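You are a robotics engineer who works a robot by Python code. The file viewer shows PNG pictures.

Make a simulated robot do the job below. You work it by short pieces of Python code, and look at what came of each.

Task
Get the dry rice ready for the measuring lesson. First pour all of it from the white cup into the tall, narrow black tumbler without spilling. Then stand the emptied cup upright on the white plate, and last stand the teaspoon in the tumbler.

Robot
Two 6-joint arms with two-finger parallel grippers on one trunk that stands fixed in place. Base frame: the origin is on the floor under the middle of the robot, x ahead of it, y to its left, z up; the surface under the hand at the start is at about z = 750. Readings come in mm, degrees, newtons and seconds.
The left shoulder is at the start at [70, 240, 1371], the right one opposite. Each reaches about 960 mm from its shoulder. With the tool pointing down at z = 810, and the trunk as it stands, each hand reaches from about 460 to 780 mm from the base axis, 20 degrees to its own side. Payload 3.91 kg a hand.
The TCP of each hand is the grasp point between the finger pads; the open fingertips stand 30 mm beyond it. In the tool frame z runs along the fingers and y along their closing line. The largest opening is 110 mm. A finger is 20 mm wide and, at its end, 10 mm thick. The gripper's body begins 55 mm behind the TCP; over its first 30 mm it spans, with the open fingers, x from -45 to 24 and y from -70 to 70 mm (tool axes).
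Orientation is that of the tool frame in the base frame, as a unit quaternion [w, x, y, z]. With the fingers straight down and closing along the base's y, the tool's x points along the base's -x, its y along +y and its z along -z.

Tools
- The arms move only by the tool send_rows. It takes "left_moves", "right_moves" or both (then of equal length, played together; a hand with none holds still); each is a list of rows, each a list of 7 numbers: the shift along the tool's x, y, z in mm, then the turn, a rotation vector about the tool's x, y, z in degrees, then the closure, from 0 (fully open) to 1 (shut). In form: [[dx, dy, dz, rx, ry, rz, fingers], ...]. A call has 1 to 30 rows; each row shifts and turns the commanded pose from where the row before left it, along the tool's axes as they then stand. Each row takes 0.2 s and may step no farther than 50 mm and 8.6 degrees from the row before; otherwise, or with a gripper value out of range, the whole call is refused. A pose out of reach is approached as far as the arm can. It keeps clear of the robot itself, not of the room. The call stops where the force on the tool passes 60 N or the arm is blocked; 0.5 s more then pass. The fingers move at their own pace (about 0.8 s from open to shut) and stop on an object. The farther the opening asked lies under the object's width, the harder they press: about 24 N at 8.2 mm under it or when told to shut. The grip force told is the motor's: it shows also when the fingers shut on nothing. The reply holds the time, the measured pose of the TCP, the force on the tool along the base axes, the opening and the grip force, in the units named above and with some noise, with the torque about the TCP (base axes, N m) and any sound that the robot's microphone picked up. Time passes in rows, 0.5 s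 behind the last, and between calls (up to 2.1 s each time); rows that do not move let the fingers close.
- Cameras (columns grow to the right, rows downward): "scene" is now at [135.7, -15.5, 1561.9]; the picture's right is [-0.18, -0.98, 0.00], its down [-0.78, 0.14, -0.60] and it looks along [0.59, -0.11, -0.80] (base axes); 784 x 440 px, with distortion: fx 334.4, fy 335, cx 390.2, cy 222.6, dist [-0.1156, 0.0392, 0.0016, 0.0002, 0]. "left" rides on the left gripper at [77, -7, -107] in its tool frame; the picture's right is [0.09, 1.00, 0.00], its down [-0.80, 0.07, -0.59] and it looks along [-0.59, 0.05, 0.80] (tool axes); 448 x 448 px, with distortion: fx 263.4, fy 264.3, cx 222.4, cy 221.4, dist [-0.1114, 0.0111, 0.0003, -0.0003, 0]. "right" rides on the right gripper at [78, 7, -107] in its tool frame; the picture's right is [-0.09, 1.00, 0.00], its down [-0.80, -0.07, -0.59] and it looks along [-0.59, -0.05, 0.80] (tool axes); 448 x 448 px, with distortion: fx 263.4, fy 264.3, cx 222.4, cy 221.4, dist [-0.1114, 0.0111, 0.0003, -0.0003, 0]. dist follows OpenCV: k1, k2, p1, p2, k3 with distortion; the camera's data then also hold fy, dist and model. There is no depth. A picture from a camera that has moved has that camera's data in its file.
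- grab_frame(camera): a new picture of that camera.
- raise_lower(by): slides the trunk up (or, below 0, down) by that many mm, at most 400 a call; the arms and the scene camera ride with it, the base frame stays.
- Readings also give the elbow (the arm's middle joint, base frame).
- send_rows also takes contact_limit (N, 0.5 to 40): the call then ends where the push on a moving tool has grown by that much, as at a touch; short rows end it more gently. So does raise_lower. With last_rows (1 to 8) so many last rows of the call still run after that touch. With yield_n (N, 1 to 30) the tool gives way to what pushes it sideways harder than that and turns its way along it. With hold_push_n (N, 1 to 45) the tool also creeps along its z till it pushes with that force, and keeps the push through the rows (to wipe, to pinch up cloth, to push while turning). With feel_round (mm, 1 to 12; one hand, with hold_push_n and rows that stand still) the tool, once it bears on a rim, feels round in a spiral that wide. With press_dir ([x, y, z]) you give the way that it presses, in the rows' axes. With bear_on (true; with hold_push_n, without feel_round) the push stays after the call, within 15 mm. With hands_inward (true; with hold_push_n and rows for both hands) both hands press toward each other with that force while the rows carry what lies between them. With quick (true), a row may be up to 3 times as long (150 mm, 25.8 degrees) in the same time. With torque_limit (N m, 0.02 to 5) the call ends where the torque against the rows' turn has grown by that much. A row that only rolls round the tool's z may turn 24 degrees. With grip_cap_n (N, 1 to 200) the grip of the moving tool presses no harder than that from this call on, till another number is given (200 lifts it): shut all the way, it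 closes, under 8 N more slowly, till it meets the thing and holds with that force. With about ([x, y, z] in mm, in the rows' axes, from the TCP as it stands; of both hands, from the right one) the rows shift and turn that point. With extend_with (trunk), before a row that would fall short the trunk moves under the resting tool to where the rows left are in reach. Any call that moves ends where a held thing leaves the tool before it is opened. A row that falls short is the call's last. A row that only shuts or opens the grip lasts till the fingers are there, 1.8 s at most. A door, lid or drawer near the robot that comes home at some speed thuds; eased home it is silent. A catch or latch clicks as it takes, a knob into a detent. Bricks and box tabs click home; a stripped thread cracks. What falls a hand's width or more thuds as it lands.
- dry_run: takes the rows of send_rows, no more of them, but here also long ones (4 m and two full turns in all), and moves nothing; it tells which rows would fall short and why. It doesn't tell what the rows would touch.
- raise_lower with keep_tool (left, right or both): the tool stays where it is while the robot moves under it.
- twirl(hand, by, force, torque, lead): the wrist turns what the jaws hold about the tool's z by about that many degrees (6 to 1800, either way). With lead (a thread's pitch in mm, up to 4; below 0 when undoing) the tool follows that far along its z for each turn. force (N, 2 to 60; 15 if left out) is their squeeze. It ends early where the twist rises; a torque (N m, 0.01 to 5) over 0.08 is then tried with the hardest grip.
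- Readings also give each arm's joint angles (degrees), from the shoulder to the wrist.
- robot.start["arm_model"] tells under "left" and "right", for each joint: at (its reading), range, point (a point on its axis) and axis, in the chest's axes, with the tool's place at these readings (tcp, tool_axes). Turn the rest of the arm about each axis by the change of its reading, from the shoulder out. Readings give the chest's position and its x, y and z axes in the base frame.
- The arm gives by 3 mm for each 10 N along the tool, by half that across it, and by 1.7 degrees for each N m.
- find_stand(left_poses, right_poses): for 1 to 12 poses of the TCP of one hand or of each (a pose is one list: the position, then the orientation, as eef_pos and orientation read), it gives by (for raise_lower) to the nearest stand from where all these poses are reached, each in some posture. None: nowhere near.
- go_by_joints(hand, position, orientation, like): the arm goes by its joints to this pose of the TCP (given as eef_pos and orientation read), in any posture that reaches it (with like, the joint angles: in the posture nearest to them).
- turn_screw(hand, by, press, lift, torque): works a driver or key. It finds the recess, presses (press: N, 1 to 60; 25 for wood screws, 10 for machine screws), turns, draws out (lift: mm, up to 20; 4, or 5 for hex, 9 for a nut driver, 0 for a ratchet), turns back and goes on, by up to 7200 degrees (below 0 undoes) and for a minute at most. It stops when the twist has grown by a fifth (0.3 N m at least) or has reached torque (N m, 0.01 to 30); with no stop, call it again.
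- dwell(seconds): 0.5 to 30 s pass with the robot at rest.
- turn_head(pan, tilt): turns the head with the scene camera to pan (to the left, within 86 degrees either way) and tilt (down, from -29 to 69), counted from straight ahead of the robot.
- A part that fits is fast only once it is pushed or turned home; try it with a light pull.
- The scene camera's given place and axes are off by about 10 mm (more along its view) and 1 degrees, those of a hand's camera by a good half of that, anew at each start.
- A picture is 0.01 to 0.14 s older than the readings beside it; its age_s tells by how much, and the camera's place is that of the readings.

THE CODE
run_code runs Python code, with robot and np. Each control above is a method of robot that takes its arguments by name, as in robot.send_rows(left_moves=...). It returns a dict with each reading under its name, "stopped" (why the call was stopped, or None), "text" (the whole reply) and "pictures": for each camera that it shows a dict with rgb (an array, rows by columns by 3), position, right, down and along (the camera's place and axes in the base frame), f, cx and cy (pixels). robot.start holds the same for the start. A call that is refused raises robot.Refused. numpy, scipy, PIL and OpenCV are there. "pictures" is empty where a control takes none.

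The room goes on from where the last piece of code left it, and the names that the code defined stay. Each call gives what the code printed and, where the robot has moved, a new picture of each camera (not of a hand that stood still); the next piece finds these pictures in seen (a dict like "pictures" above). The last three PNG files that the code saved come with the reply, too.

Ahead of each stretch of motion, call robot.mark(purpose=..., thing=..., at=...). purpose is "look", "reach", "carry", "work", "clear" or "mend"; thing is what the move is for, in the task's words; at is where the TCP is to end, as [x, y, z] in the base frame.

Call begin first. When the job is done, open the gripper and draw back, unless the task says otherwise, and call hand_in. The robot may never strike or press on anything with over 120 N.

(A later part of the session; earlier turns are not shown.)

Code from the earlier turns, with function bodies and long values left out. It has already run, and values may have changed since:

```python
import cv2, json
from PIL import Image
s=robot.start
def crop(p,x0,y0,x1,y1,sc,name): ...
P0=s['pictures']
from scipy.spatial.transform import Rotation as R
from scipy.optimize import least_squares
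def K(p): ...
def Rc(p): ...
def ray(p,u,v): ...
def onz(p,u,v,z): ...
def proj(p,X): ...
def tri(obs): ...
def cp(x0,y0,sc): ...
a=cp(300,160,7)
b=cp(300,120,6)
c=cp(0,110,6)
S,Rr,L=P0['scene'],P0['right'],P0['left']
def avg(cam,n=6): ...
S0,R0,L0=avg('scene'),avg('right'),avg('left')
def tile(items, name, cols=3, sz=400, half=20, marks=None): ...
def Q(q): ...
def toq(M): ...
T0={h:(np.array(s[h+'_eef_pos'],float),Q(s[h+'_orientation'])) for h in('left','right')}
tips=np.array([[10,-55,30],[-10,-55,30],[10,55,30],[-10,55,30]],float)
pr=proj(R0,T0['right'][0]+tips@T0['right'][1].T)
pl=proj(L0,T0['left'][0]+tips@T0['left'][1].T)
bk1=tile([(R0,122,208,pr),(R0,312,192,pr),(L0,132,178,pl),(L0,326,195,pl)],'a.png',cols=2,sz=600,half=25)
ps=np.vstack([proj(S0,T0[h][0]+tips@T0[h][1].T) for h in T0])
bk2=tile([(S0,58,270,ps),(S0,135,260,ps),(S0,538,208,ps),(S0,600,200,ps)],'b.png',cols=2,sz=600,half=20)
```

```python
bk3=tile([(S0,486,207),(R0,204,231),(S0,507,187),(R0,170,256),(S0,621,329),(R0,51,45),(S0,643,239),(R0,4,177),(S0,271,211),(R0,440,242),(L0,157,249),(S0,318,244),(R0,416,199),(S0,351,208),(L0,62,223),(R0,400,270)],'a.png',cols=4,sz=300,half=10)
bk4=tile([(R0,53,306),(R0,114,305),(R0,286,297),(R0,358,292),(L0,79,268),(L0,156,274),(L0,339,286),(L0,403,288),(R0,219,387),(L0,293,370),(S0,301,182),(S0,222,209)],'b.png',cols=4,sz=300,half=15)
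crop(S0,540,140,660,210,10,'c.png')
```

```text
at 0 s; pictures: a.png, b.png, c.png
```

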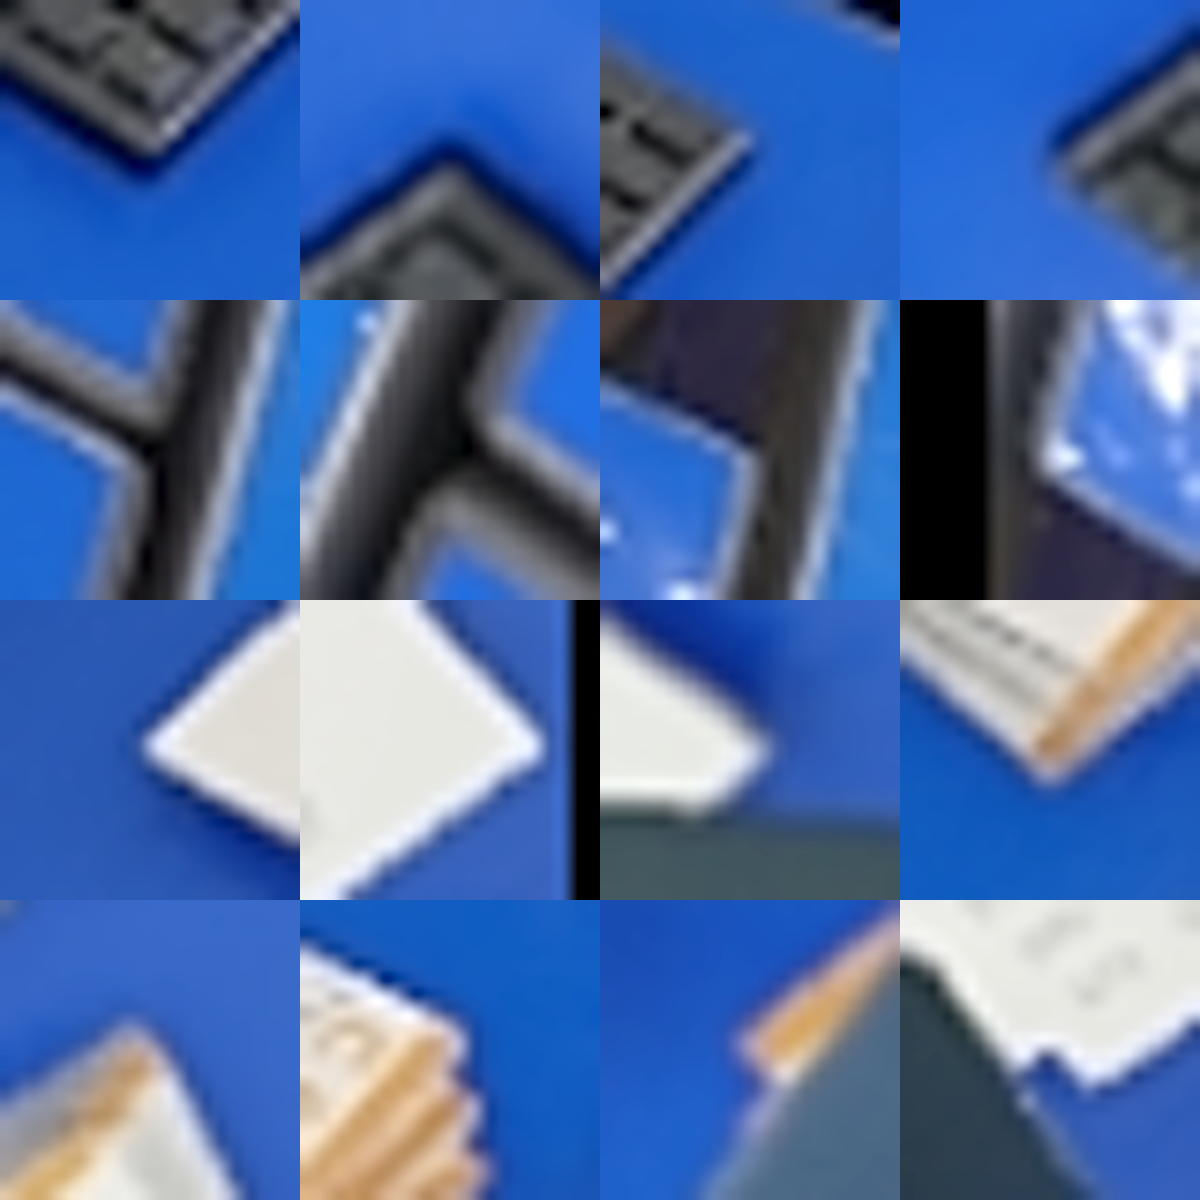

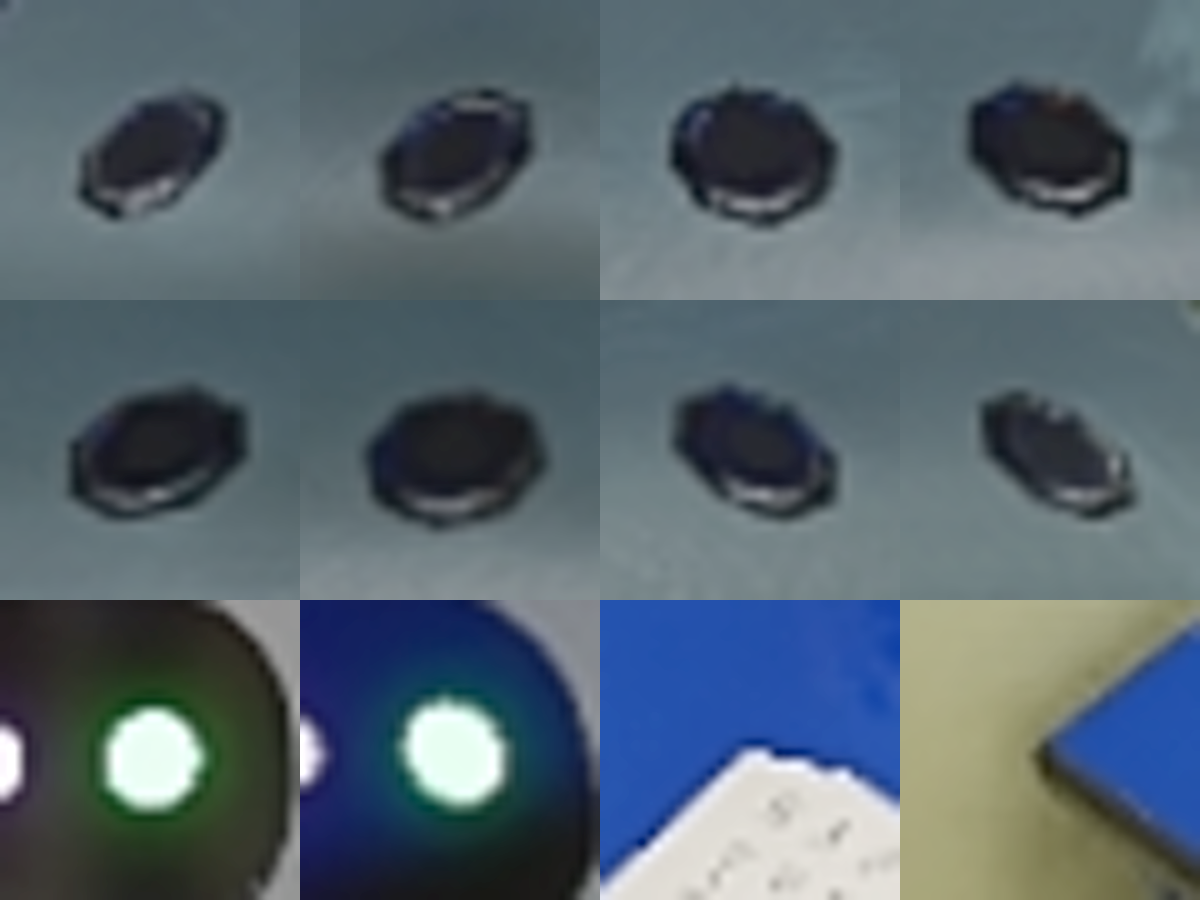

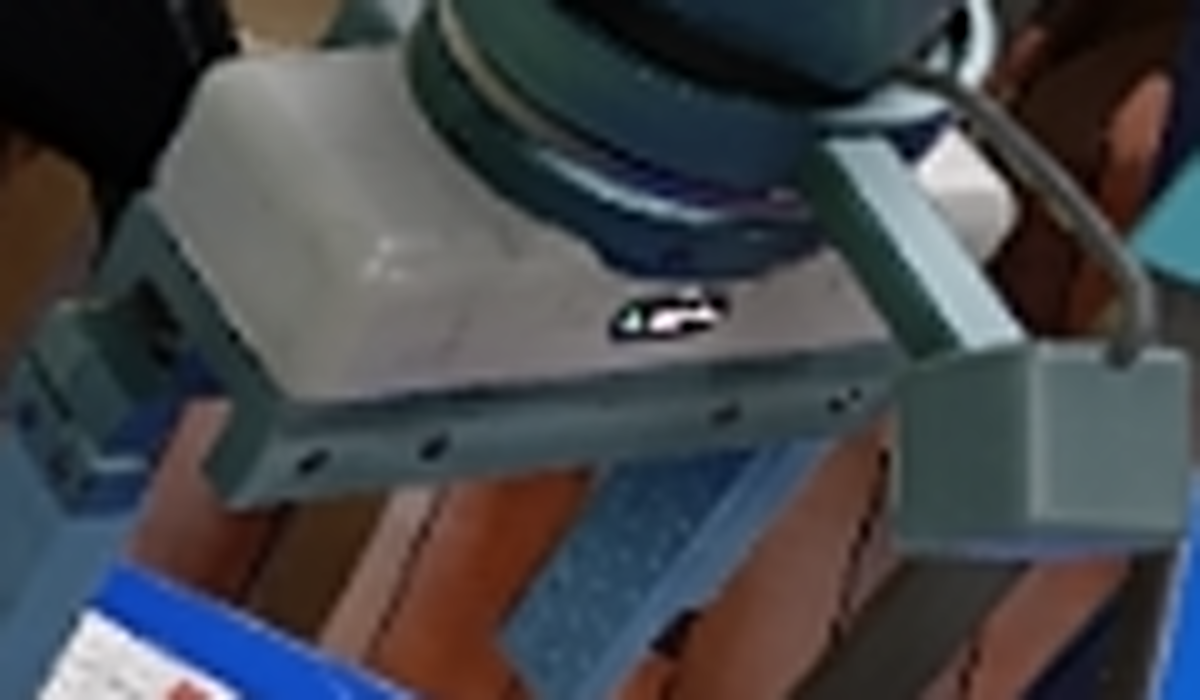

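```python
class BA:
    def __init__(s): s.v={};s.res={}
    def var(s,n,x,prior=None,sd=None):
        s.v[n]=np.atleast_1d(np.array(x,float))
        if sd is not None:
            p=np.array(x if prior is None else prior,float);sd=np.array(sd,float)
            s.res['prior_'+n]=lambda V,n=n,p=p,sd=sd:(V[n]-p)/sd
    def solve(s,verbose=True):
        ns=list(s.v);idx=np.cumsum([0]+[len(s.v[n]) for n in ns])
        un=lambda x:{n:x[idx[i]:idx[i+1]] for i,n in enumerate(ns)}
        def f(x):
            V=un(x);V['_c']={};return np.concatenate([np.ravel(g(V)) for g in s.res.values()])
        r=least_squares(f,np.concatenate([s.v[n] for n in ns]),loss='soft_l1',f_scale=1.5,max_nfev=40,x_scale='jac')
        s.v=un(r.x);C=np.linalg.pinv(r.jac.T@r.jac);s.sd=un(np.sqrt(np.diag(C)))
        if verbose:
            for n in ns: print(n,s.v[n],'+-',s.sd[n])
            V=dict(s.v);V['_c']={}
            for k,g in s.res.items():
                e=np.ravel(g(V))
                if np.sqrt(np.mean(e**2))>1.3: print('RES',k,e[:12])
        print('cost',r.cost)
def cor(p,V):
    C=V.get('_c')
    if C is not None and id(p) in C: return C[id(p)]
    d=V['cam_'+p['cam']];M=Rc(p);q=dict(p)
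    q['position']=np.array(p['position'])+M.T@d[:3]
    M2=R.from_rotvec(np.radians(d[3:])).as_matrix().T@M
    if 'name' in p and 'j_'+p['name'] in V:
        j=V['j_'+p['name']];q['position']=q['position']+j[:3];M2=R.from_rotvec(np.radians(j[3:])).as_matrix().T@M2
    q['right'],q['down'],q['along']=M2
    if C is not None: C[id(p)]=q
    return q
def proj(p,X):
    X=np.atleast_2d(np.array(X,float)); c=(X-p['position'])@Rc(p).T
    x=c[:,0]/c[:,2];y=c[:,1]/c[:,2];k1,k2,p1,p2,k3=p['dist'];r2=x*x+y*y;g=1+k1*r2+k2*r2*r2
    return np.c_[p['f']*(x*g+2*p1*x*y+p2*(r2+2*x*x))+p['cx'],p['fy']*(y*g+p1*(r2+2*y*y)+2*p2*x*y)+p['cy']]
ba=BA()
ba.var('cam_scene',np.zeros(6),sd=[8,8,12,.8,.8,.8])
for h in('left','right'): ba.var('cam_'+h,np.zeros(6),sd=[4,4,6,.5,.5,.5])
def addpic(p,name):
    p['name']=name;ba.var('j_'+name,np.zeros(6),sd=[.4,.4,.4,.08,.08,.08])
addpic(S0,'S0');addpic(R0,'R0');addpic(L0,'L0')
def ob(name,p,fn,uv,sd=.5):
    uv=np.array(uv,float);ba.res[name+'@'+p['name']]=lambda V:(proj(cor(p,V),fn(V))[0]-uv)/sd
def pt(name,obs,sd=.5,table=None):
    if name not in ba.v: ba.var(name,tri([(p,*uv) for p,uv in obs])[0])
    for p,uv in obs: ob(name,p,lambda V:V[name],uv,sd)
    if table is not None: ba.res['z_'+name]=lambda V:(V[name][2]-V['zt']-table)/.7
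ba.var('zt',[750],sd=[5])
ba.var('tip',[10,55,30],sd=[.7,.4,1.0])
ba.var('scr',[24,30,52,-62],sd=[1.5,20,20,20]);ba.var('led',[28,8,-85],sd=[20,20,20])
def tipf(T,sx,sy): return lambda V:T[0]+T[1]@(V['tip']*[sx,sy,1])
def scrf(T,i): return lambda V:T[0]+T[1]@np.array([V['scr'][0],[-V['scr'][2],-V['scr'][1],V['scr'][1],V['scr'][2]][i],V['scr'][3]])
TR,TL=T0['right'],T0['left']
for (sx,sy),xy in zip([(1,-1),(-1,-1),(1,1),(-1,1)],[(325,135),(424,432),(820,157),(785,480)]): ob(f'tip{sx}{sy}',R0,tipf(TR,sx,sy),bk1(*xy),.6)
for (sx,sy),xy in zip([(1,-1),(-1,-1),(1,1),(-1,1)],[(380,738),(412,1085),(884,738),(777,1055)]): ob(f'tip{sx}{sy}',L0,tipf(TL,sx,sy),bk1(*xy),.6)
for T,n,sx,sy,xy in [(TL,'l',1,1,(402,458)),(TL,'l',-1,1,(477,293)),(TL,'l',1,-1,(948,465)),(TR,'r',1,1,(295,1085)),(TR,'r',1,-1,(830,1088)),(TR,'r',-1,-1,(745,960))]: ob(f'tip{n}{sx}{sy}',S0,tipf(T,sx,sy),bk2(*xy),.6)
for i,xy in enumerate([(153,154),(456,156),(753,156),(1049,149)]): ob(f'scr{i}',R0,scrf(TR,i),bk4(*xy),.4)
for i,xy in enumerate([(158,453),(456,459),(755,453),(1057,455)]): ob(f'scr{i}',L0,scrf(TL,i),bk4(*xy),.4)
cc=cp(540,140,10)
for i,xy in enumerate([(843,401),(724,414),(433,448),(312,462)]): ob(f'scr{i}',S0,scrf(TR,i),cc(*xy),.4)
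ob('led',R0,lambda V:TR[0]+TR[1]@V['led'],bk4(153,759),.4);ob('led',L0,lambda V:TL[0]+TL[1]@V['led'],bk4(455,752),.4);ob('led',S0,lambda V:TR[0]+TR[1]@V['led'],cc(632,322),.6)
pt('kb1',[(S0,bk3(150,160)),(R0,bk3(452,160))],.6)
pt('kb2',[(S0,bk3(752,138)),(R0,bk3(1052,172))],.6)
pt('tc1',[(S0,bk3(146,382)),(R0,bk3(447,530))],.6,0)
pt('tc2',[(S0,bk3(115,466)),(R0,bk3(508,412))],.6,0)
pt('tc3',[(S0,bk3(742,458)),(R0,bk3(1048,465))],.7,0)
pt('bk1',[(S0,bk3(140,746)),(R0,bk3(548,748)),(L0,bk3(773,750))])
pt('bk2',[(S0,bk3(1050,785)),(R0,bk3(138,1020))],.7)
pt('bk3',[(S0,bk3(492,1172)),(L0,bk3(738,1043))],1.0)
pt('bk4',[(S0,bk4(752,745)),(R0,bk3(1090,1092))],.7)
pt('sp_end',[(S0,a(294,535)),(R0,b(519,521)),(L0,c(430,546))],.7)
pt('sp_tip',[(S0,a(146,800)),(R0,b(776,256)),(L0,c(512,276))],1.)
pt('sp_neck',[(S0,a(201,697)),(R0,b(690,352)),(L0,c(476,380))],1.)
ba.solve()
```

```text
cam_scene [ -3.1  -11.47   0.74   0.51  -0.04  -0.88] +- [2.42 3.   1.18 0.33 0.18 0.1 ]
cam_left [-6.13  0.59 -1.   -0.43  0.18 -0.38] +- [0.49 1.12 1.25 0.32 0.14 0.11]
cam_right [ 4.89 -3.46 -4.92  0.08  0.31 -0.13] +- [0.5  1.14 1.26 0.32 0.15 0.11]
j_S0 [ 0.02  0.01  0.01  0.01  0.   -0.01] +- [0.4  0.4  0.4  0.08 0.08 0.08]
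j_R0 [-0.02  0.05  0.01  0.    0.01 -0.  ] +- [0.4  0.4  0.4  0.08 0.08 0.08]
j_L0 [ 0.01 -0.05  0.02 -0.01  0.   -0.01] +- [0.4  0.4  0.4  0.08 0.08 0.08]
zt [743.92] +- [4.62]
tip [ 9.59 55.35 30.71] +- [0.15 0.29 1.11]
scr [ 23.64  24.99  45.57 -62.37] +- [0.71 0.25 0.44 1.27]
led [ 25.39   6.42 -86.29] +- [0.95 0.13 1.28]
kb1 [ 772.27 -439.44  757.92] +- [6.18 2.75 7.68]
kb2 [ 849.39 -543.02  762.91] +- [8.73 4.76 9.61]
tc1 [ 337.05 -675.27  743.96] +- [2.5  3.3  4.65]
tc2 [ 325.3  -662.06  743.93] +- [2.46 3.17 4.64]
tc3 [ 576.94 -914.32  743.86] +- [3.86 5.67 4.68]
bk1 [859.45 239.34 770.54] +- [3.49 1.33 3.76]
bk2 [714.25  97.7  751.32] +- [4.04 2.53 4.93]
bk3 [806.27 -17.86 756.96] +- [5.87 3.2  6.77]
bk4 [974.93 142.55 768.91] +- [6.23 3.18 6.06]
sp_end [738.34  25.73 752.56] +- [3.16 1.38 3.41]
sp_tip [613.36  91.54 763.92] +- [2.97 1.59 3.38]
sp_neck [655.3   68.74 763.81] +- [3.1  1.66 3.54]
cost 11.64847541591576
at 0 s; pictures: none, as the robot has not moved
```

```python
from scipy.ndimage import map_coordinates
from scipy.spatial import ConvexHull
TH=np.linspace(0,2*np.pi,72,endpoint=False)
def circ(x,y,z,r): return np.c_[x+r*np.cos(TH),y+r*np.sin(TH),np.full(len(TH),z)]
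def cone(v,zt): # x,y,h,r0,r1
    zt=float(np.ravel(zt)[0]);return np.vstack([circ(v[0],v[1],zt,v[3]),circ(v[0],v[1],zt+v[2],v[4])])
def hulld(uv,pts):
    E=ConvexHull(uv).equations;return (pts@E[:,:2].T+E[:,2]).max(1)
def draw(p,curves,box,sc,name,pts=None,gam=.8):
    x0,y0,x1,y1=box;c=cv2.resize(p['rgb'][y0:y1,x0:x1],None,fx=sc,fy=sc,interpolation=cv2.INTER_CUBIC);c=(255*(c/255.)**gam).astype(np.uint8)
    for uv in curves:
        for u,v in uv: cv2.circle(c,(int((u-x0+.5)*sc),int((v-y0+.5)*sc)),1,(255,0,0),-1)
    if pts is not None:
        for u,v in pts: cv2.circle(c,(int((u-x0+.5)*sc),int((v-y0+.5)*sc)),2,(0,255,0),-1)
    if name: Image.fromarray(c).save(name)
    return c
def sil(name,p,fn,pts,sd=.6):
    pts=np.array(pts,float);ba.res[name+'@'+p['name']]=lambda V:hulld(proj(cor(p,V),fn(V)),pts)/sd
ba.var('cup',[600,-115,85,31,35]);ba.var('tum',[775,-110,130,30,35]);ba.var('plate',[400,-405,20,110])
ba.res['plh']=lambda V:(V['plate'][2]-20)/8
cupf=lambda V:cone(V['cup'],V['zt']);tumf=lambda V:cone(V['tum'],V['zt'])
cuprim=lambda V:cupf(V)[72:];tumrim=lambda V:tumf(V)[72:]
plf=lambda V:circ(V['plate'][0],V['plate'][1],V['zt'][0]+V['plate'][2],V['plate'][3])
sil('cuprim',S0,cuprim,[a(*x) for x in [(675,566),(610,588),(577,650),(600,708),(675,738),(750,708),(778,650),(745,589)]],.5)
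sil('cupsil',S0,cupf,[a(*x) for x in [(583,730),(590,790),(620,826),(672,840),(725,824),(755,780),(765,725)]],.5)
sil('cuprim',R0,cuprim,[b(*x) for x in [(375,233),(435,257),(459,312),(420,395),(320,440),(262,417),(239,362),(285,274)]],.5)
sil('cupsil',R0,cupf,[b(*x) for x in [(205,335),(170,277),(165,235),(200,178),(265,150),(315,164),(375,208)]],.5)
sil('cupsil',L0,cupf,[c(*x) for x in [(5,130),(60,165),(92,230),(75,280),(10,330)]],.6)
sil('tumrim',S0,tumrim,[a(*x) for x in [(600,145),(540,165),(506,218),(530,268),(600,293),(670,268),(695,215),(665,165)]],.5)
sil('tumsil',S0,tumf,[a(*x) for x in [(517,320),(526,415),(548,455),(598,472),(650,455),(674,415),(685,320)]],.5)
sil('tumsil',L0,tumf,[c(*x) for x in [(5,628),(90,555),(135,543),(195,572),(224,625),(205,675),(140,752),(20,873)]],.6)
pa=cp(460,260,8);pb=cp(130,0,7)
sil('pl',S0,plf,[pa(*x) for x in [(400,155),(245,215),(163,390),(240,590),(400,720),(545,752),(715,680),(786,500),(720,315),(570,192)]],.4)
sil('pl',R0,plf,[pb(*x) for x in [(490,56),(240,160),(102,445),(250,803),(520,904),(770,785),(896,490),(780,185)]],.4)
ba.solve()
V=ba.v
draw(S0,[proj(cor(S0,V),f(V)) for f in(cupf,tumf)],(350,170,430,290),9,'a.png')
Sc=cor(S0,V);zt=V['zt'][0]
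for n,uv in dict(corner=(222,209),edge=(543,435),mon=(364,137),mouse=(399,182),wall=(298,151)).items(): print(n,onz(Sc,*uv,zt))
```

```text
cam_scene [ -2.93 -13.46   0.32   0.34  -0.04  -0.92] +- [2.13 2.43 1.08 0.26 0.16 0.09]
cam_left [-6.12  1.55 -1.88 -0.23  0.15 -0.38] +- [0.46 0.97 1.17 0.26 0.12 0.11]
cam_right [ 5.05 -2.4  -5.82  0.35  0.24 -0.09] +- [0.47 0.99 1.18 0.26 0.13 0.1 ]
j_S0 [ 0.02  0.    0.01  0.   -0.   -0.01] +- [0.4  0.4  0.4  0.08 0.08 0.08]
j_R0 [-0.03  0.04  0.    0.01  0.01 -0.  ] +- [0.4  0.4  0.4  0.08 0.08 0.08]
j_L0 [ 0.01 -0.04  0.02 -0.01  0.   -0.01] +- [0.4  0.4  0.4  0.08 0.08 0.08]
zt [750.68] +- [2.17]
tip [ 9.6  55.52 30.25] +- [0.15 0.29 0.97]
scr [ 23.4   25.06  45.69 -63.32] +- [0.61 0.24 0.42 1.15]
led [ 25.1    6.46 -87.32] +- [0.8  0.12 1.16]
kb1 [ 771.98 -440.19  755.47] +- [6.03 2.67 7.49]
kb2 [ 850.92 -544.97  758.42] +- [8.61 4.67 9.39]
tc1 [ 334.5  -671.53  750.73] +- [1.97 2.1  2.27]
tc2 [ 322.9  -658.52  750.66] +- [1.96 2.05 2.26]
tc3 [ 571.92 -907.47  750.69] +- [2.46 3.64 2.28]
bk1 [858.15 238.95 769.71] +- [3.19 1.24 3.11]
bk2 [713.04  97.78 750.55] +- [3.78 2.53 4.65]
bk3 [803.92 -17.77 757.84] +- [5.58 3.18 6.38]
bk4 [975.1  143.1  766.12] +- [6.   3.17 5.54]
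sp_end [736.61  25.29 752.57] +- [2.86 1.27 2.97]
sp_tip [611.72  91.15 764.43] +- [2.67 1.54 3.15]
sp_neck [653.64  68.34 764.15] +- [2.82 1.59 3.26]
cup [ 600.89 -114.38   85.99   33.02   36.69] +- [1.95 0.57 1.45 0.51 0.32]
tum [ 782.02 -115.31  127.02   32.82   38.65] +- [2.68 0.83 1.65 0.75 0.58]
plate [ 408.33 -399.69   21.2    99.68] +- [1.83 0.86 2.17 0.44]
RES pl@R0 [-0.16 -2.56  0.14  0.52  0.43 -2.52  0.52  0.76]
cost 23.147144199575514
corner [907.23 404.65 750.68]
edge [ 140.06 -358.09  750.68]
mon [1191.48  -97.    750.68]
mouse [ 930.78 -186.18  750.68]
wall [1151.3   156.62  750.68]
at 0 s; pictures: a.png
```

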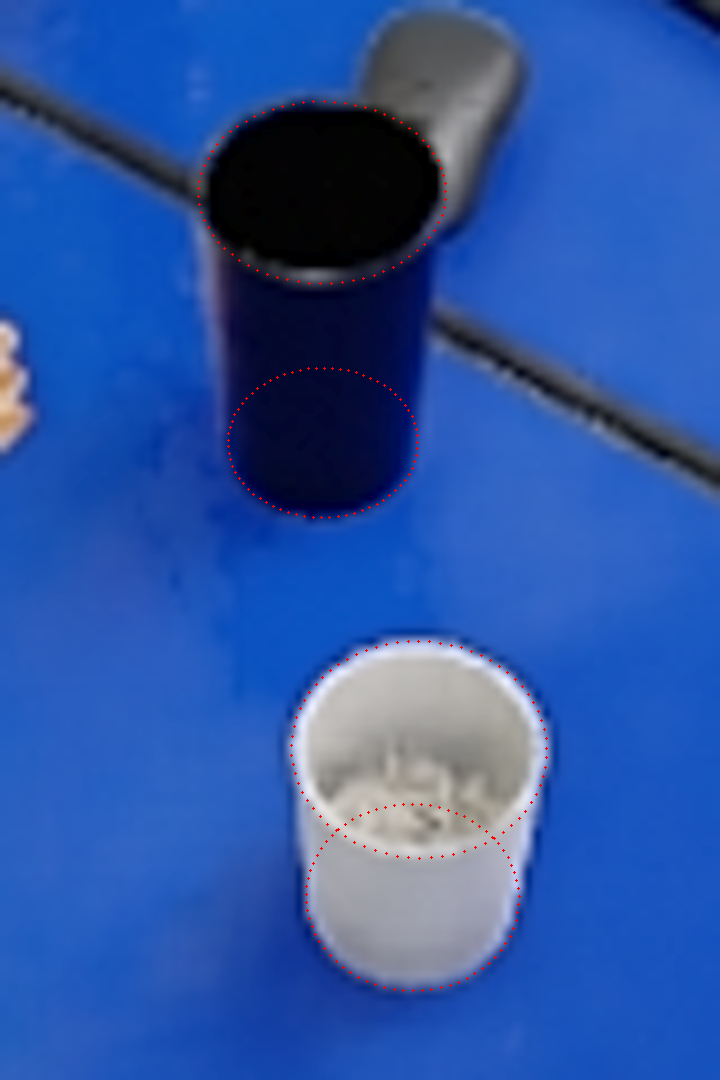

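```python
from scipy.spatial.transform import Slerp
AM=s['arm_model'];CH=np.array(s['chest position']);CA=np.array(s['chest axes']).T
def rod(a,t):
    a=np.array(a,float);a/=np.linalg.norm(a);Kx=np.array([[0,-a[2],a[1]],[a[2],0,-a[0]],[-a[1],a[0],0]]);t=np.radians(t)
    return np.eye(3)+np.sin(t)*Kx+(1-np.cos(t))*Kx@Kx
JI=[0,1,3,4,5,6]
def fk(h,q,dz=0):
    m=AM[h];M=CA.copy();t=CH+[0,0,dz];P=[];A=[]
    for i in JI:
        p=np.array(m['point'][i]);P.append(M@p+t);A.append(M@np.array(m['axis'][i]))
        Ri=rod(m['axis'][i],q[i]-m['at'][i]);t=t+M@(p-Ri@p);M=M@Ri
    return M@np.array(m['tcp'])+t,M@np.array(m['tool_axes']).T,np.array(P),np.array(A)
def ik(h,p,M,q0,dz=0,it=30):
    q=np.array(q0,float);rg=np.array(AM[h]['range'])
    for k in range(it):
        pp,MM,P,A=fk(h,q,dz);e=np.r_[p-pp,200*R.from_matrix(M@MM.T).as_rotvec()]
        if np.linalg.norm(e)<.2: break
        J=np.vstack([np.cross(A,pp-P).T,200*A.T]);d=np.degrees(np.linalg.solve(J.T@J+25*np.eye(6),J.T@e))
        d*=min(1,15/np.abs(d).max());q[JI]+=d;q=np.clip(q,rg[:,0],rg[:,1])
    return q,np.linalg.norm(e)
for h in AM: print(fk(h,AM[h]['at'])[0],T0[h][0],fk(h,AM[h]['at'])[2])
def side(yaw,pit,up=True):
    y,p=np.radians([yaw,pit]);z=np.array([np.cos(y)*np.cos(p),np.sin(y)*np.cos(p),-np.sin(p)]);x=np.array([np.cos(y)*np.sin(p),np.sin(y)*np.sin(p),np.cos(p)])*(1 if up else -1)
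    return np.c_[x,np.cross(z,x),z]
rng=np.random.default_rng(0)
def allik(h,p,M,dz=0,n=40):
    rg=np.array(AM[h]['range']);out=[]
    for i in range(n):
        q,e=ik(h,np.array(p,float),M,rng.uniform(rg[:,0],rg[:,1]),dz,60)
        if e<1 and not any(np.abs(q-o).max()<5 for o in out): out.append(q)
    return np.array(out).round()
for dz in (0,-150,-300):
  for yaw in (20,50):
    print(dz,yaw,'cup\n',allik('right',[601,-114,800],side(yaw,25),dz))
  print('plate',allik('right',[408,-400,806],side(0,25),dz))
```

```text
[ 446.52  377.53 1174.34] [ 450.7  377.5 1172.3] [[  68.6   164.66 1371.43]
 [  68.65  238.86 1371.43]
 [ 247.31  488.45 1643.87]
 [ 321.97  459.91 1558.57]
 [ 446.11  377.53 1364.35]
 [ 446.27  377.53 1309.35]]
[ 438.98 -371.26 1176.16] [ 444.  -370.5 1175.3] [[  68.4  -166.94 1371.43]
 [  68.36 -241.14 1371.43]
 [ 246.44 -485.15 1649.47]
 [ 319.03 -455.39 1562.78]
 [ 438.47 -371.56 1366.16]
 [ 438.63 -371.46 1311.16]]
0 20 cup
 [[   0.   -8.    0.   79. -140.   23.  -54.]
 [   0.   -8.    0.   79.   40.  -23.  126.]]
0 50 cup
 [[   7.    0.    0.   72. -113.   50.  -83.]
 [   7.    0.    0.   72.   67.  -50.   97.]]
plate [[ -29.   25.    0.   98.  -18.   -5. -137.]
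 [ -29.   25.    0.   98.  162.    5.   43.]]
-150 20 cup
 [[  -1.  -11.    0.  104. -161.   44.  -33.]
 [  -1.  -11.    0.  104.   19.  -44.  147.]]
-150 50 cup
 [[   7.    1.    0.   97. -128.   62.  -58.]
 [   7.    1.    0.   97.   52.  -62.  122.]]
plate [[ -36.   43.    0.  123.  -18.  -25. -121.]
 [ -36.   43.    0.  123.  162.   25.   59.]]
-300 20 cup
 [[  8. -16.   0. 120.   9. -67. 154.]]
-300 50 cup
 [[  15.    1.    0.  112. -134.   78.  -39.]
 [  15.    1.    0.  112.   46.  -78.  141.]]
plate []
at 0 s; pictures: none, as the robot has not moved
```

```python
def wristsols(h,w,dz=0):
    rg=np.array(AM[h]['range']);out=[]
    for q1 in(-60,0,60,150):
      for q2 in(0,60,120,145):
        f=lambda x:fk(h,[x[0],x[1],0,x[2],0,0,0],dz)[2][4]-w
        r=least_squares(f,[q1,q2,90],bounds=([-200,-90,2],[200,270,160]))
        if r.cost<1 and not any(np.abs(r.x-o).max()<3 for o in out): out.append(r.x)
    return np.array(out).round()
for dz in(0,-200,-400):
    print(dz,wristsols('right',np.array([601,-114,800])-190*side(30,25)[:,2],dz).tolist())
print(wristsols('right',fk('right',AM['right']['at'])[2][4]))
P=fk('right',AM['right']['at'])[2];print(np.linalg.norm(P[2]-P[1]),np.linalg.norm(P[4]-P[2]))
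for q2 in(143,120,90,60,37,0,-20): print(q2,fk('right',[-29,q2,0,125,0,0,0])[2][[2,4]].round().tolist())
print(robot.find_stand(right_poses=[[601,-114,800]+toq(side(30,25)),[408,-400,806]+toq(side(0,25)),[782,-170,900]+toq(side(20,25))]))
```

```text
0 [[2.0, -5.0, 78.0], [-106.0, 185.0, 78.0]]
-200 [[3.0, -8.0, 109.0], [-77.0, 188.0, 109.0]]
-400 [[20.0, -11.0, 125.0], [-47.0, 191.0, 125.0]]
[[ 28.  37. 125.]
 [-29. 143. 125.]]
410.5560474906167 360.60716764655183
143 [[245.0, -488.0, 1648.0], [439.0, -374.0, 1367.0]]
120 [[185.0, -596.0, 1541.0], [407.0, -432.0, 1309.0]]
90 [[86.0, -651.0, 1362.0], [354.0, -461.0, 1213.0]]
60 [[-14.0, -596.0, 1182.0], [300.0, -432.0, 1117.0]]
37 [[-73.0, -488.0, 1075.0], [269.0, -374.0, 1060.0]]
0 [[-113.0, -241.0, 1003.0], [247.0, -241.0, 1021.0]]
-20 [[-101.0, -101.0, 1025.0], [254.0, -166.0, 1032.0]]
{'stopped': None, 'text': 'by: -100.0', 'by': -100.0, 'pictures': {}}
at 0 s; pictures: scene
```

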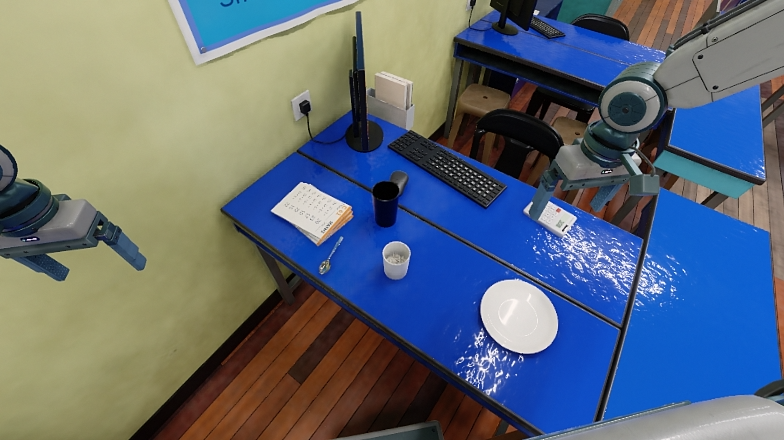

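```python
ZT=750.5
def Rz(a): return rod([0,0,1],a)
# cup frame: origin bottom centre, z up, x = hand's heading
def grasp_in_cup(phi,hg,off):
    M=side(0,phi);return np.array([0,0,hg])-off*M[:,2],M
def pourpose(G,tum,yaw,delta,th,back,hgt,H=86,r=36.5):
    d=Rz(yaw+delta)[:,0];ax=np.cross([0,0,1],d);C=rod(ax,th)@Rz(yaw)
    lip=np.r_[r*np.cos(np.radians(delta)),r*np.sin(np.radians(delta)),H]
    o=np.array(tum)-back*d+[0,0,hgt]-C@lip
    return o+C@G[0],C@G[1],o,C
def box(x,y,z,n=9): return np.array(np.meshgrid(np.linspace(*x,n),np.linspace(*y,2*n),np.linspace(*z,n))).reshape(3,-1).T
def handpts(w): return dict(body=box((-45,24),(-75,75),(-100,-55)),fing=np.vstack([box((-10,10),(w/2,w/2+18),(-55,30)),box((-10,10),(-w/2-18,-w/2),(-55,30))]),cam=box((55,110),(-25,35),(-140,-90)))
def cyl_d(P,tum,r=38.6):
    a=np.hypot(P[:,0]-tum[0],P[:,1]-tum[1])-r;b=P[:,2]-tum[2]
    return np.where((a>0)&(b>0),np.hypot(a,b),np.maximum(a,b)).min()
def shell_d(P,tum,r=37):
    a=np.abs(np.hypot(P[:,0]-tum[0],P[:,1]-tum[1])-r)-1.6;b=P[:,2]-tum[2]
    return np.where((a>0)&(b>0),np.hypot(a,b),np.maximum(a,b)).min()
cuppts=np.vstack([circ(0,0,z,33+3.6*z/86) for z in np.linspace(0,86,44)])
tum=[782,-115.3,877.7]
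G=grasp_in_cup(25,48,8)
sched=[(0,55,25),(30,45,25),(50,30,22),(65,20,18),(80,14,12),(90,13,8),(105,13,6),(120,12,6),(138,10,7)]
for dz in(-130,):
 for gy,yaw,delta in[(25,15,75),(25,25,65),(25,10,90)]:
  print('---',dz,gy,yaw,delta)
  q=[0,-8,0,95,30,-40,130]
  for n,o,y in[('cup',[601,-114.4,ZT],gy),('plate',[408,-400,ZT+6],0),('plate',[408,-400,ZT+6],-20),('plate',[408,-400,ZT+6],20)]:
    qq,e=ik('right',o+Rz(y)@G[0],Rz(y)@G[1],q,dz);print(n,y,qq.round(),round(e,1),fk('right',qq,dz)[2][[2,4]].round().tolist())
  for th,bk,hg in sched:
    p,M,o,C=pourpose(G,tum,yaw,delta,th,bk,hg);q,e=ik('right',p,M,q,dz)
    print(th,p.round(),q.round(),round(e,1),{k:round(cyl_d(p+v@M.T,tum)) for k,v in handpts(70).items()},'cup',round(shell_d(o+cuppts@C.T,tum),1))
for dz in(-100,-130,-160):
  for up in(True,False):
    print(dz,up,'spoon',allik('left',[724,32,782],side(-28,90,up),dz,25).tolist(),'tum',allik('left',[765,-98,900],side(-45,0,up),dz,25).tolist())
```

```text
--- -130 25 15 75
cup 25 [ -1.  -8.   0. 102.  27. -44. 141.] 0.0 [[81.0, -182.0, 835.0], [438.0, -190.0, 882.0]]
plate 0 [-37.  40.   0. 121. -20. -23. 172.] 231.4 [[-103.0, -507.0, 980.0], [229.0, -400.0, 888.0]]
plate -20 [-32.  25.   0. 123. -30. -40. 172.] 232.9 [[-112.0, -414.0, 916.0], [240.0, -338.0, 888.0]]
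plate 20 [-39.  53.   0. 115.  30.  -3. 172.] 69.0 [[-72.0, -567.0, 1035.0], [240.0, -462.0, 887.0]]
0 [ 775. -209.  868.] [ 24.   1.   0.  80.  22. -42. 158.] 0.0 {'body': 45, 'fing': -3, 'cam': 106} cup 17.3
30 [ 775. -211.  892.] [ 26.  -4.   0.  84.  -5. -49. 148.] 0.0 {'body': 36, 'fing': 7, 'cam': 96} cup 18.7
50 [ 775. -196.  907.] [ 26. -10.   0.  84. -24. -48. 139.] 0.0 {'body': 29, 'fing': 4, 'cam': 85} cup 12.1
65 [ 775. -183.  916.] [ 26. -14.   0.  82. -39. -46. 134.] 0.0 {'body': 25, 'fing': 2, 'cam': 75} cup 9.4
80 [ 775. -170.  921.] [ 26. -17.   0.  80. -54. -43. 132.] 0.0 {'body': 23, 'fing': 2, 'cam': 63} cup 8.5
90 [ 775. -163.  924.] [ 26. -18.   0.  78. -65. -40. 131.] 0.0 {'body': 22, 'fing': 3, 'cam': 56} cup 8.8
105 [ 775. -152.  930.] [ 26. -20.   0.  74. -82. -38. 132.] 0.1 {'body': 20, 'fing': 5, 'cam': 49} cup 12.3
120 [ 775. -138.  934.] [ 26. -21.   0.  71. -99. -36. 135.] 0.2 {'body': 19, 'fing': 9, 'cam': 47} cup 17.0
138 [ 775. -120.  936.] [  26.  -21.    0.   66. -120.  -36.  138.] 0.0 {'body': 18, 'fing': 15, 'cam': 46} cup 17.0
--- -130 25 25 65
cup 25 [ -1.  -8.   0. 102.  27. -44. 141.] 0.0 [[81.0, -182.0, 835.0], [438.0, -190.0, 882.0]]
plate 0 [-37.  40.   0. 121. -20. -23. 172.] 231.4 [[-103.0, -507.0, 980.0], [229.0, -400.0, 888.0]]
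plate -20 [-32.  25.   0. 123. -30. -40. 172.] 232.9 [[-112.0, -414.0, 916.0], [240.0, -338.0, 888.0]]
plate 20 [-39.  53.   0. 115.  30.  -3. 172.] 69.0 [[-72.0, -567.0, 1035.0], [240.0, -462.0, 887.0]]
0 [ 775. -210.  868.] [ 26.   5.   0.  78.  38. -46. 144.] 0.0 {'body': 58, 'fing': -5, 'cam': 112} cup 17.3
30 [ 775. -212.  893.] [ 28.  -1.   0.  83.   8. -56. 138.] 0.0 {'body': 50, 'fing': 7, 'cam': 105} cup 18.7
50 [ 775. -197.  908.] [ 28.  -7.   0.  84. -13. -58. 129.] 0.0 {'body': 42, 'fing': 7, 'cam': 94} cup 12.1
65 [ 775. -183.  917.] [ 29. -12.   0.  83. -29. -56. 124.] 0.1 {'body': 38, 'fing': 5, 'cam': 85} cup 9.4
80 [ 775. -170.  923.] [ 29. -16.   0.  81. -44. -53. 120.] 0.1 {'body': 34, 'fing': 6, 'cam': 73} cup 8.5
90 [ 775. -163.  925.] [ 28. -18.   0.  78. -55. -50. 119.] 0.0 {'body': 31, 'fing': 6, 'cam': 65} cup 8.8
105 [ 775. -151.  931.] [ 28. -21.   0.  75. -72. -47. 119.] 0.1 {'body': 29, 'fing': 9, 'cam': 57} cup 12.3
120 [ 775. -137.  935.] [ 28. -22.   0.  70. -90. -45. 121.] 0.2 {'body': 27, 'fing': 13, 'cam': 53} cup 17.0
138 [ 775. -119.  937.] [  28.  -23.    0.   64. -111.  -44.  125.] 1.1 {'body': 25, 'fing': 19, 'cam': 51} cup 17.0
--- -130 25 10 90
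cup 25 [ -1.  -8.   0. 102.  27. -44. 141.] 0.0 [[81.0, -182.0, 835.0], [438.0, -190.0, 882.0]]
plate 0 [-37.  40.   0. 121. -20. -23. 172.] 231.4 [[-103.0, -507.0, 980.0], [229.0, -400.0, 888.0]]
plate -20 [-32.  25.   0. 123. -30. -40. 172.] 232.9 [[-112.0, -414.0, 916.0], [240.0, -338.0, 888.0]]
plate 20 [-39.  53.   0. 115.  30.  -3. 172.] 69.0 [[-72.0, -567.0, 1035.0], [240.0, -462.0, 887.0]]
0 [ 791. -207.  868.] [ 26.  -1.   0.  78.  14. -40. 165.] 0.0 {'body': 25, 'fing': 0, 'cam': 96} cup 17.3
30 [ 791. -209.  891.] [ 26.  -5.   0.  80. -11. -37. 154.] 0.0 {'body': 15, 'fing': 5, 'cam': 84} cup 18.7
50 [ 789. -195.  905.] [ 25.  -9.   0.  80. -29. -33. 147.] 0.0 {'body': 8, 'fing': -1, 'cam': 70} cup 12.1
65 [ 786. -182.  914.] [ 24. -12.   0.  79. -44. -28. 145.] 0.0 {'body': 8, 'fing': -4, 'cam': 60} cup 9.4
80 [ 784. -170.  920.] [ 23. -14.   0.  77. -62. -23. 148.] 0.0 {'body': 8, 'fing': -4, 'cam': 49} cup 8.5
90 [ 783. -163.  922.] [ 23. -14.   0.  76. -77. -21. 153.] 0.0 {'body': 8, 'fing': -2, 'cam': 43} cup 8.8
105 [ 781. -153.  928.] [  23.  -15.    0.   74. -103.  -18.  163.] 0.0 {'body': 9, 'fing': 0, 'cam': 39} cup 12.3
120 [ 779. -140.  933.] [  22.  -15.    0.   72. -130.  -18.  172.] 13.1 {'body': 9, 'fing': 3, 'cam': 38} cup 17.0
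138 [ 776. -123.  935.] [  22.  -15.    0.   69. -157.  -20.  172.] 50.1 {'body': 9, 'fing': 8, 'cam': 35} cup 17.0
-100 True spoon [[49.0, -17.0, 0.0, 33.0, -11.0, -84.0, 166.0]] tum [[30.0, -19.0, 0.0, 54.0, -100.0, 34.0, -97.0], [30.0, -19.0, 0.0, 54.0, 80.0, -34.0, 83.0]]
-100 False spoon [[49.0, -17.0, 0.0, 33.0, -11.0, -84.0, -14.0]] tum [[30.0, -19.0, 0.0, 54.0, -100.0, 34.0, 83.0], [30.0, -19.0, 0.0, 54.0, 80.0, -34.0, -97.0]]
-130 True spoon [[48.0, -17.0, 0.0, 40.0, -11.0, -89.0, 165.0]] tum [[30.0, -19.0, 0.0, 60.0, 72.0, -35.0, 91.0], [30.0, -19.0, 0.0, 60.0, -108.0, 35.0, -89.0]]
-130 False spoon [[48.0, -17.0, 0.0, 40.0, -11.0, -89.0, -15.0]] tum [[30.0, -19.0, 0.0, 60.0, 72.0, -35.0, -89.0], [30.0, -19.0, 0.0, 60.0, -108.0, 35.0, 91.0]]
-160 True spoon [[48.0, -18.0, 0.0, 45.0, -12.0, -94.0, 165.0]] tum [[30.0, -20.0, 0.0, 64.0, 65.0, -37.0, 99.0], [30.0, -20.0, 0.0, 64.0, -115.0, 37.0, -81.0]]
-160 False spoon [[48.0, -18.0, 0.0, 45.0, -12.0, -94.0, -15.0]] tum [[30.0, -20.0, 0.0, 64.0, -115.0, 37.0, 99.0], [29.0, -20.0, 0.0, 64.0, 65.0, -37.0, -81.0]]
at 0 s; pictures: none, as the robot has not moved
```

```python
def handpts(w): return dict(body=box((-45,24),(-75,75),(-100,-55)),fing=np.vstack([box((-10,10),(w/2,w/2+16),(-55,30)),box((-10,10),(-w/2-16,-w/2),(-55,30))]),cam=box((55,110),(-25,35),(-140,-90)))
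dz=-130
for phi,hg_ in[(20,40),(25,40),(30,38)]:
  G=grasp_in_cup(phi,hg_,8)
  for gy,yaw,delta in[(25,17,68)]:
    print('---',phi,gy,yaw,delta)
    q=[0,-8,0,95,30,-40,130]
    for th,bk,hg in sched:
        p,M,o,C=pourpose(G,tum,yaw,delta,th,bk,hg);q,e=ik('right',p,M,q,dz)
        print(th,p.round(),q.round(),round(e,1),{k:round(cyl_d(p+v@M.T,tum)) for k,v in handpts(70).items()},'cup',round(shell_d(o+cuppts@C.T,tum),1))
    for py in(22,30,38):
        q=np.array([24,1,0,80,22,-42,158.]);qs=[]
        for t in np.linspace(0,1,25):
            o=np.array([775,-209,830])*(1-t)+t*np.array([408,-400,800]);y=yaw*(1-t)+py*t
            q,e=ik('right',o+Rz(y)@G[0],Rz(y)@G[1],q,dz);qs.append(np.r_[q,e])
        q,e=ik('right',np.array([408,-400,756])+Rz(y)@G[0],Rz(y)@G[1],q,dz);qs=np.array(qs)
        print('plate',py,q.round(),round(e,1),'max',qs.max(0).round(),'min',qs.min(0).round())
```

```text
--- 20 25 17 68
0 [ 767. -209.  859.] [ 22.   2.   0.  80.  30. -36. 150.] 0.1 {'body': 52, 'fing': -3, 'cam': 106} cup 17.4
30 [ 766. -215.  885.] [ 24.  -2.   0.  85.   2. -48. 144.] 0.1 {'body': 47, 'fing': 11, 'cam': 99} cup 18.7
50 [ 767. -203.  902.] [ 25.  -8.   0.  86. -16. -51. 135.] 0.0 {'body': 41, 'fing': 12, 'cam': 89} cup 12.1
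65 [ 768. -190.  913.] [ 26. -12.   0.  85. -30. -51. 129.] 0.0 {'body': 38, 'fing': 12, 'cam': 81} cup 9.4
80 [ 770. -178.  921.] [ 27. -16.   0.  82. -45. -49. 124.] 0.0 {'body': 35, 'fing': 12, 'cam': 72} cup 8.6
90 [ 770. -171.  925.] [ 27. -18.   0.  80. -55. -48. 121.] 0.0 {'body': 33, 'fing': 13, 'cam': 65} cup 8.9
105 [ 771. -159.  933.] [ 27. -20.   0.  77. -70. -46. 119.] 0.0 {'body': 33, 'fing': 16, 'cam': 57} cup 12.3
120 [ 772. -144.  939.] [ 27. -22.   0.  73. -86. -44. 119.] 0.0 {'body': 32, 'fing': 19, 'cam': 53} cup 17.0
138 [ 774. -124.  943.] [  28.  -23.    0.   67. -105.  -44.  120.] 1.9 {'body': 31, 'fing': 27, 'cam': 52} cup 17.0
plate 22 [-38.  50.   0. 111. -12.   5. 172.] 206.1 max [ 22.  60.   0. 117. 105.   7. 172.  36.] min [-43.   3.   0.  82.  30. -40. 120.   0.]
plate 30 [-37.  52.   0. 108. 151. -14.  68.] 0.0 max [ 22.  63.   0. 114. 164.  -7. 152. 110.] min [-42.   3.   0.  82.  30. -41.  32.   0.]
plate 38 [-35.  54.   0. 104. 145. -24.  72.] 0.1 max [ 22.  65.   0. 111. 164. -16. 152.  28.] min [-41.   3.   0.  82.  30. -41.  54.   0.]
--- 25 25 17 68
0 [ 767. -209.  860.] [ 23.   2.   0.  81.  26. -43. 155.] 0.0 {'body': 51, 'fing': -3, 'cam': 105} cup 17.4
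30 [ 767. -215.  885.] [ 25.  -3.   0.  85.  -3. -53. 146.] 0.0 {'body': 44, 'fing': 12, 'cam': 97} cup 18.7
50 [ 768. -202.  902.] [ 27.  -9.   0.  85. -22. -55. 138.] 0.0 {'body': 37, 'fing': 13, 'cam': 87} cup 12.1
65 [ 769. -190.  913.] [ 27. -14.   0.  83. -37. -54. 132.] 0.0 {'body': 34, 'fing': 12, 'cam': 78} cup 9.4
80 [ 770. -177.  921.] [ 28. -17.   0.  80. -53. -52. 129.] 0.0 {'body': 31, 'fing': 12, 'cam': 67} cup 8.6
90 [ 770. -170.  925.] [ 28. -19.   0.  77. -63. -50. 127.] 0.0 {'body': 29, 'fing': 12, 'cam': 59} cup 8.9
105 [ 771. -159.  933.] [ 28. -21.   0.  73. -79. -48. 127.] 0.0 {'body': 28, 'fing': 15, 'cam': 51} cup 12.3
120 [ 773. -144.  939.] [ 29. -22.   0.  69. -95. -47. 127.] 0.1 {'body': 27, 'fing': 19, 'cam': 48} cup 17.0
138 [ 774. -124.  943.] [  29.  -23.    0.   62. -113.  -48.  128.] 0.2 {'body': 26, 'fing': 26, 'cam': 46} cup 17.0
plate 22 [-38.  52.   0. 113.  81.  -4. 140.] 0.1 max [ 24.  63.   0. 119.  46.  -6. 172. 331.] min [-42.   2.   0.  82. -38. -47. 156.   0.]
plate 30 [-37.  54.   0. 110. 128. -11.  92.] 0.0 max [ 24.  67.   0. 116. 164.  -4. 157. 107.] min [-43.   2.   0.  82.  25. -47.  34.   0.]
plate 38 [-35.  56.   0. 107. 133. -21.  86.] 0.0 max [ 24.  69.   0. 113. 164. -13. 156.   8.] min [-42.   2.   0.  82.  25. -48.  61.   0.]
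--- 30 25 17 68
0 [ 767. -208.  859.] [ 25.   2.   0.  81.  22. -48. 157.] 0.0 {'body': 48, 'fing': -3, 'cam': 102} cup 17.4
30 [ 767. -215.  884.] [ 27.  -4.   0.  84.  -7. -58. 148.] 0.0 {'body': 40, 'fing': 15, 'cam': 94} cup 18.7
50 [ 768. -203.  901.] [ 28. -10.   0.  83. -27. -59. 140.] 0.0 {'body': 33, 'fing': 15, 'cam': 84} cup 12.1
65 [ 769. -191.  913.] [ 29. -15.   0.  81. -43. -57. 136.] 0.1 {'body': 29, 'fing': 14, 'cam': 74} cup 9.4
80 [ 770. -179.  921.] [ 29. -18.   0.  77. -59. -55. 133.] 0.1 {'body': 26, 'fing': 13, 'cam': 62} cup 8.6
90 [ 771. -172.  925.] [ 29. -20.   0.  74. -70. -53. 133.] 0.0 {'body': 24, 'fing': 13, 'cam': 53} cup 8.9
105 [ 772. -160.  933.] [ 30. -21.   0.  70. -86. -52. 133.] 0.0 {'body': 23, 'fing': 16, 'cam': 45} cup 12.3
120 [ 773. -145.  940.] [  30.  -22.    0.   65. -102.  -52.  134.] 0.0 {'body': 22, 'fing': 20, 'cam': 41} cup 17.0
138 [ 775. -125.  944.] [  31.  -23.    0.   58. -120.  -53.  135.] 0.0 {'body': 21, 'fing': 25, 'cam': 40} cup 17.0
plate 22 [-38.  53.   0. 115.  49.  -9. 172.] 5.7 max [ 25.  65.   0. 120.  44.  -9. 172. 234.] min [-42.   2.   0.  82.  -7. -53. 158.   0.]
plate 30 [-37.  56.   0. 112.  97. -12. 125.] 0.0 max [ 25.  70.   0. 118.  68.  -1. 172.   1.] min [-43.   2.   0.  82.  22. -53. 158.   0.]
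plate 38 [-35.  58.   0. 109. 116. -20. 104.] 0.1 max [ 25.  71.   0. 115. 147.  -9. 158.   0.] min [-42.   2.   0.  82.  22. -54.  83.   0.]
at 0 s; pictures: none, as the robot has not moved
```

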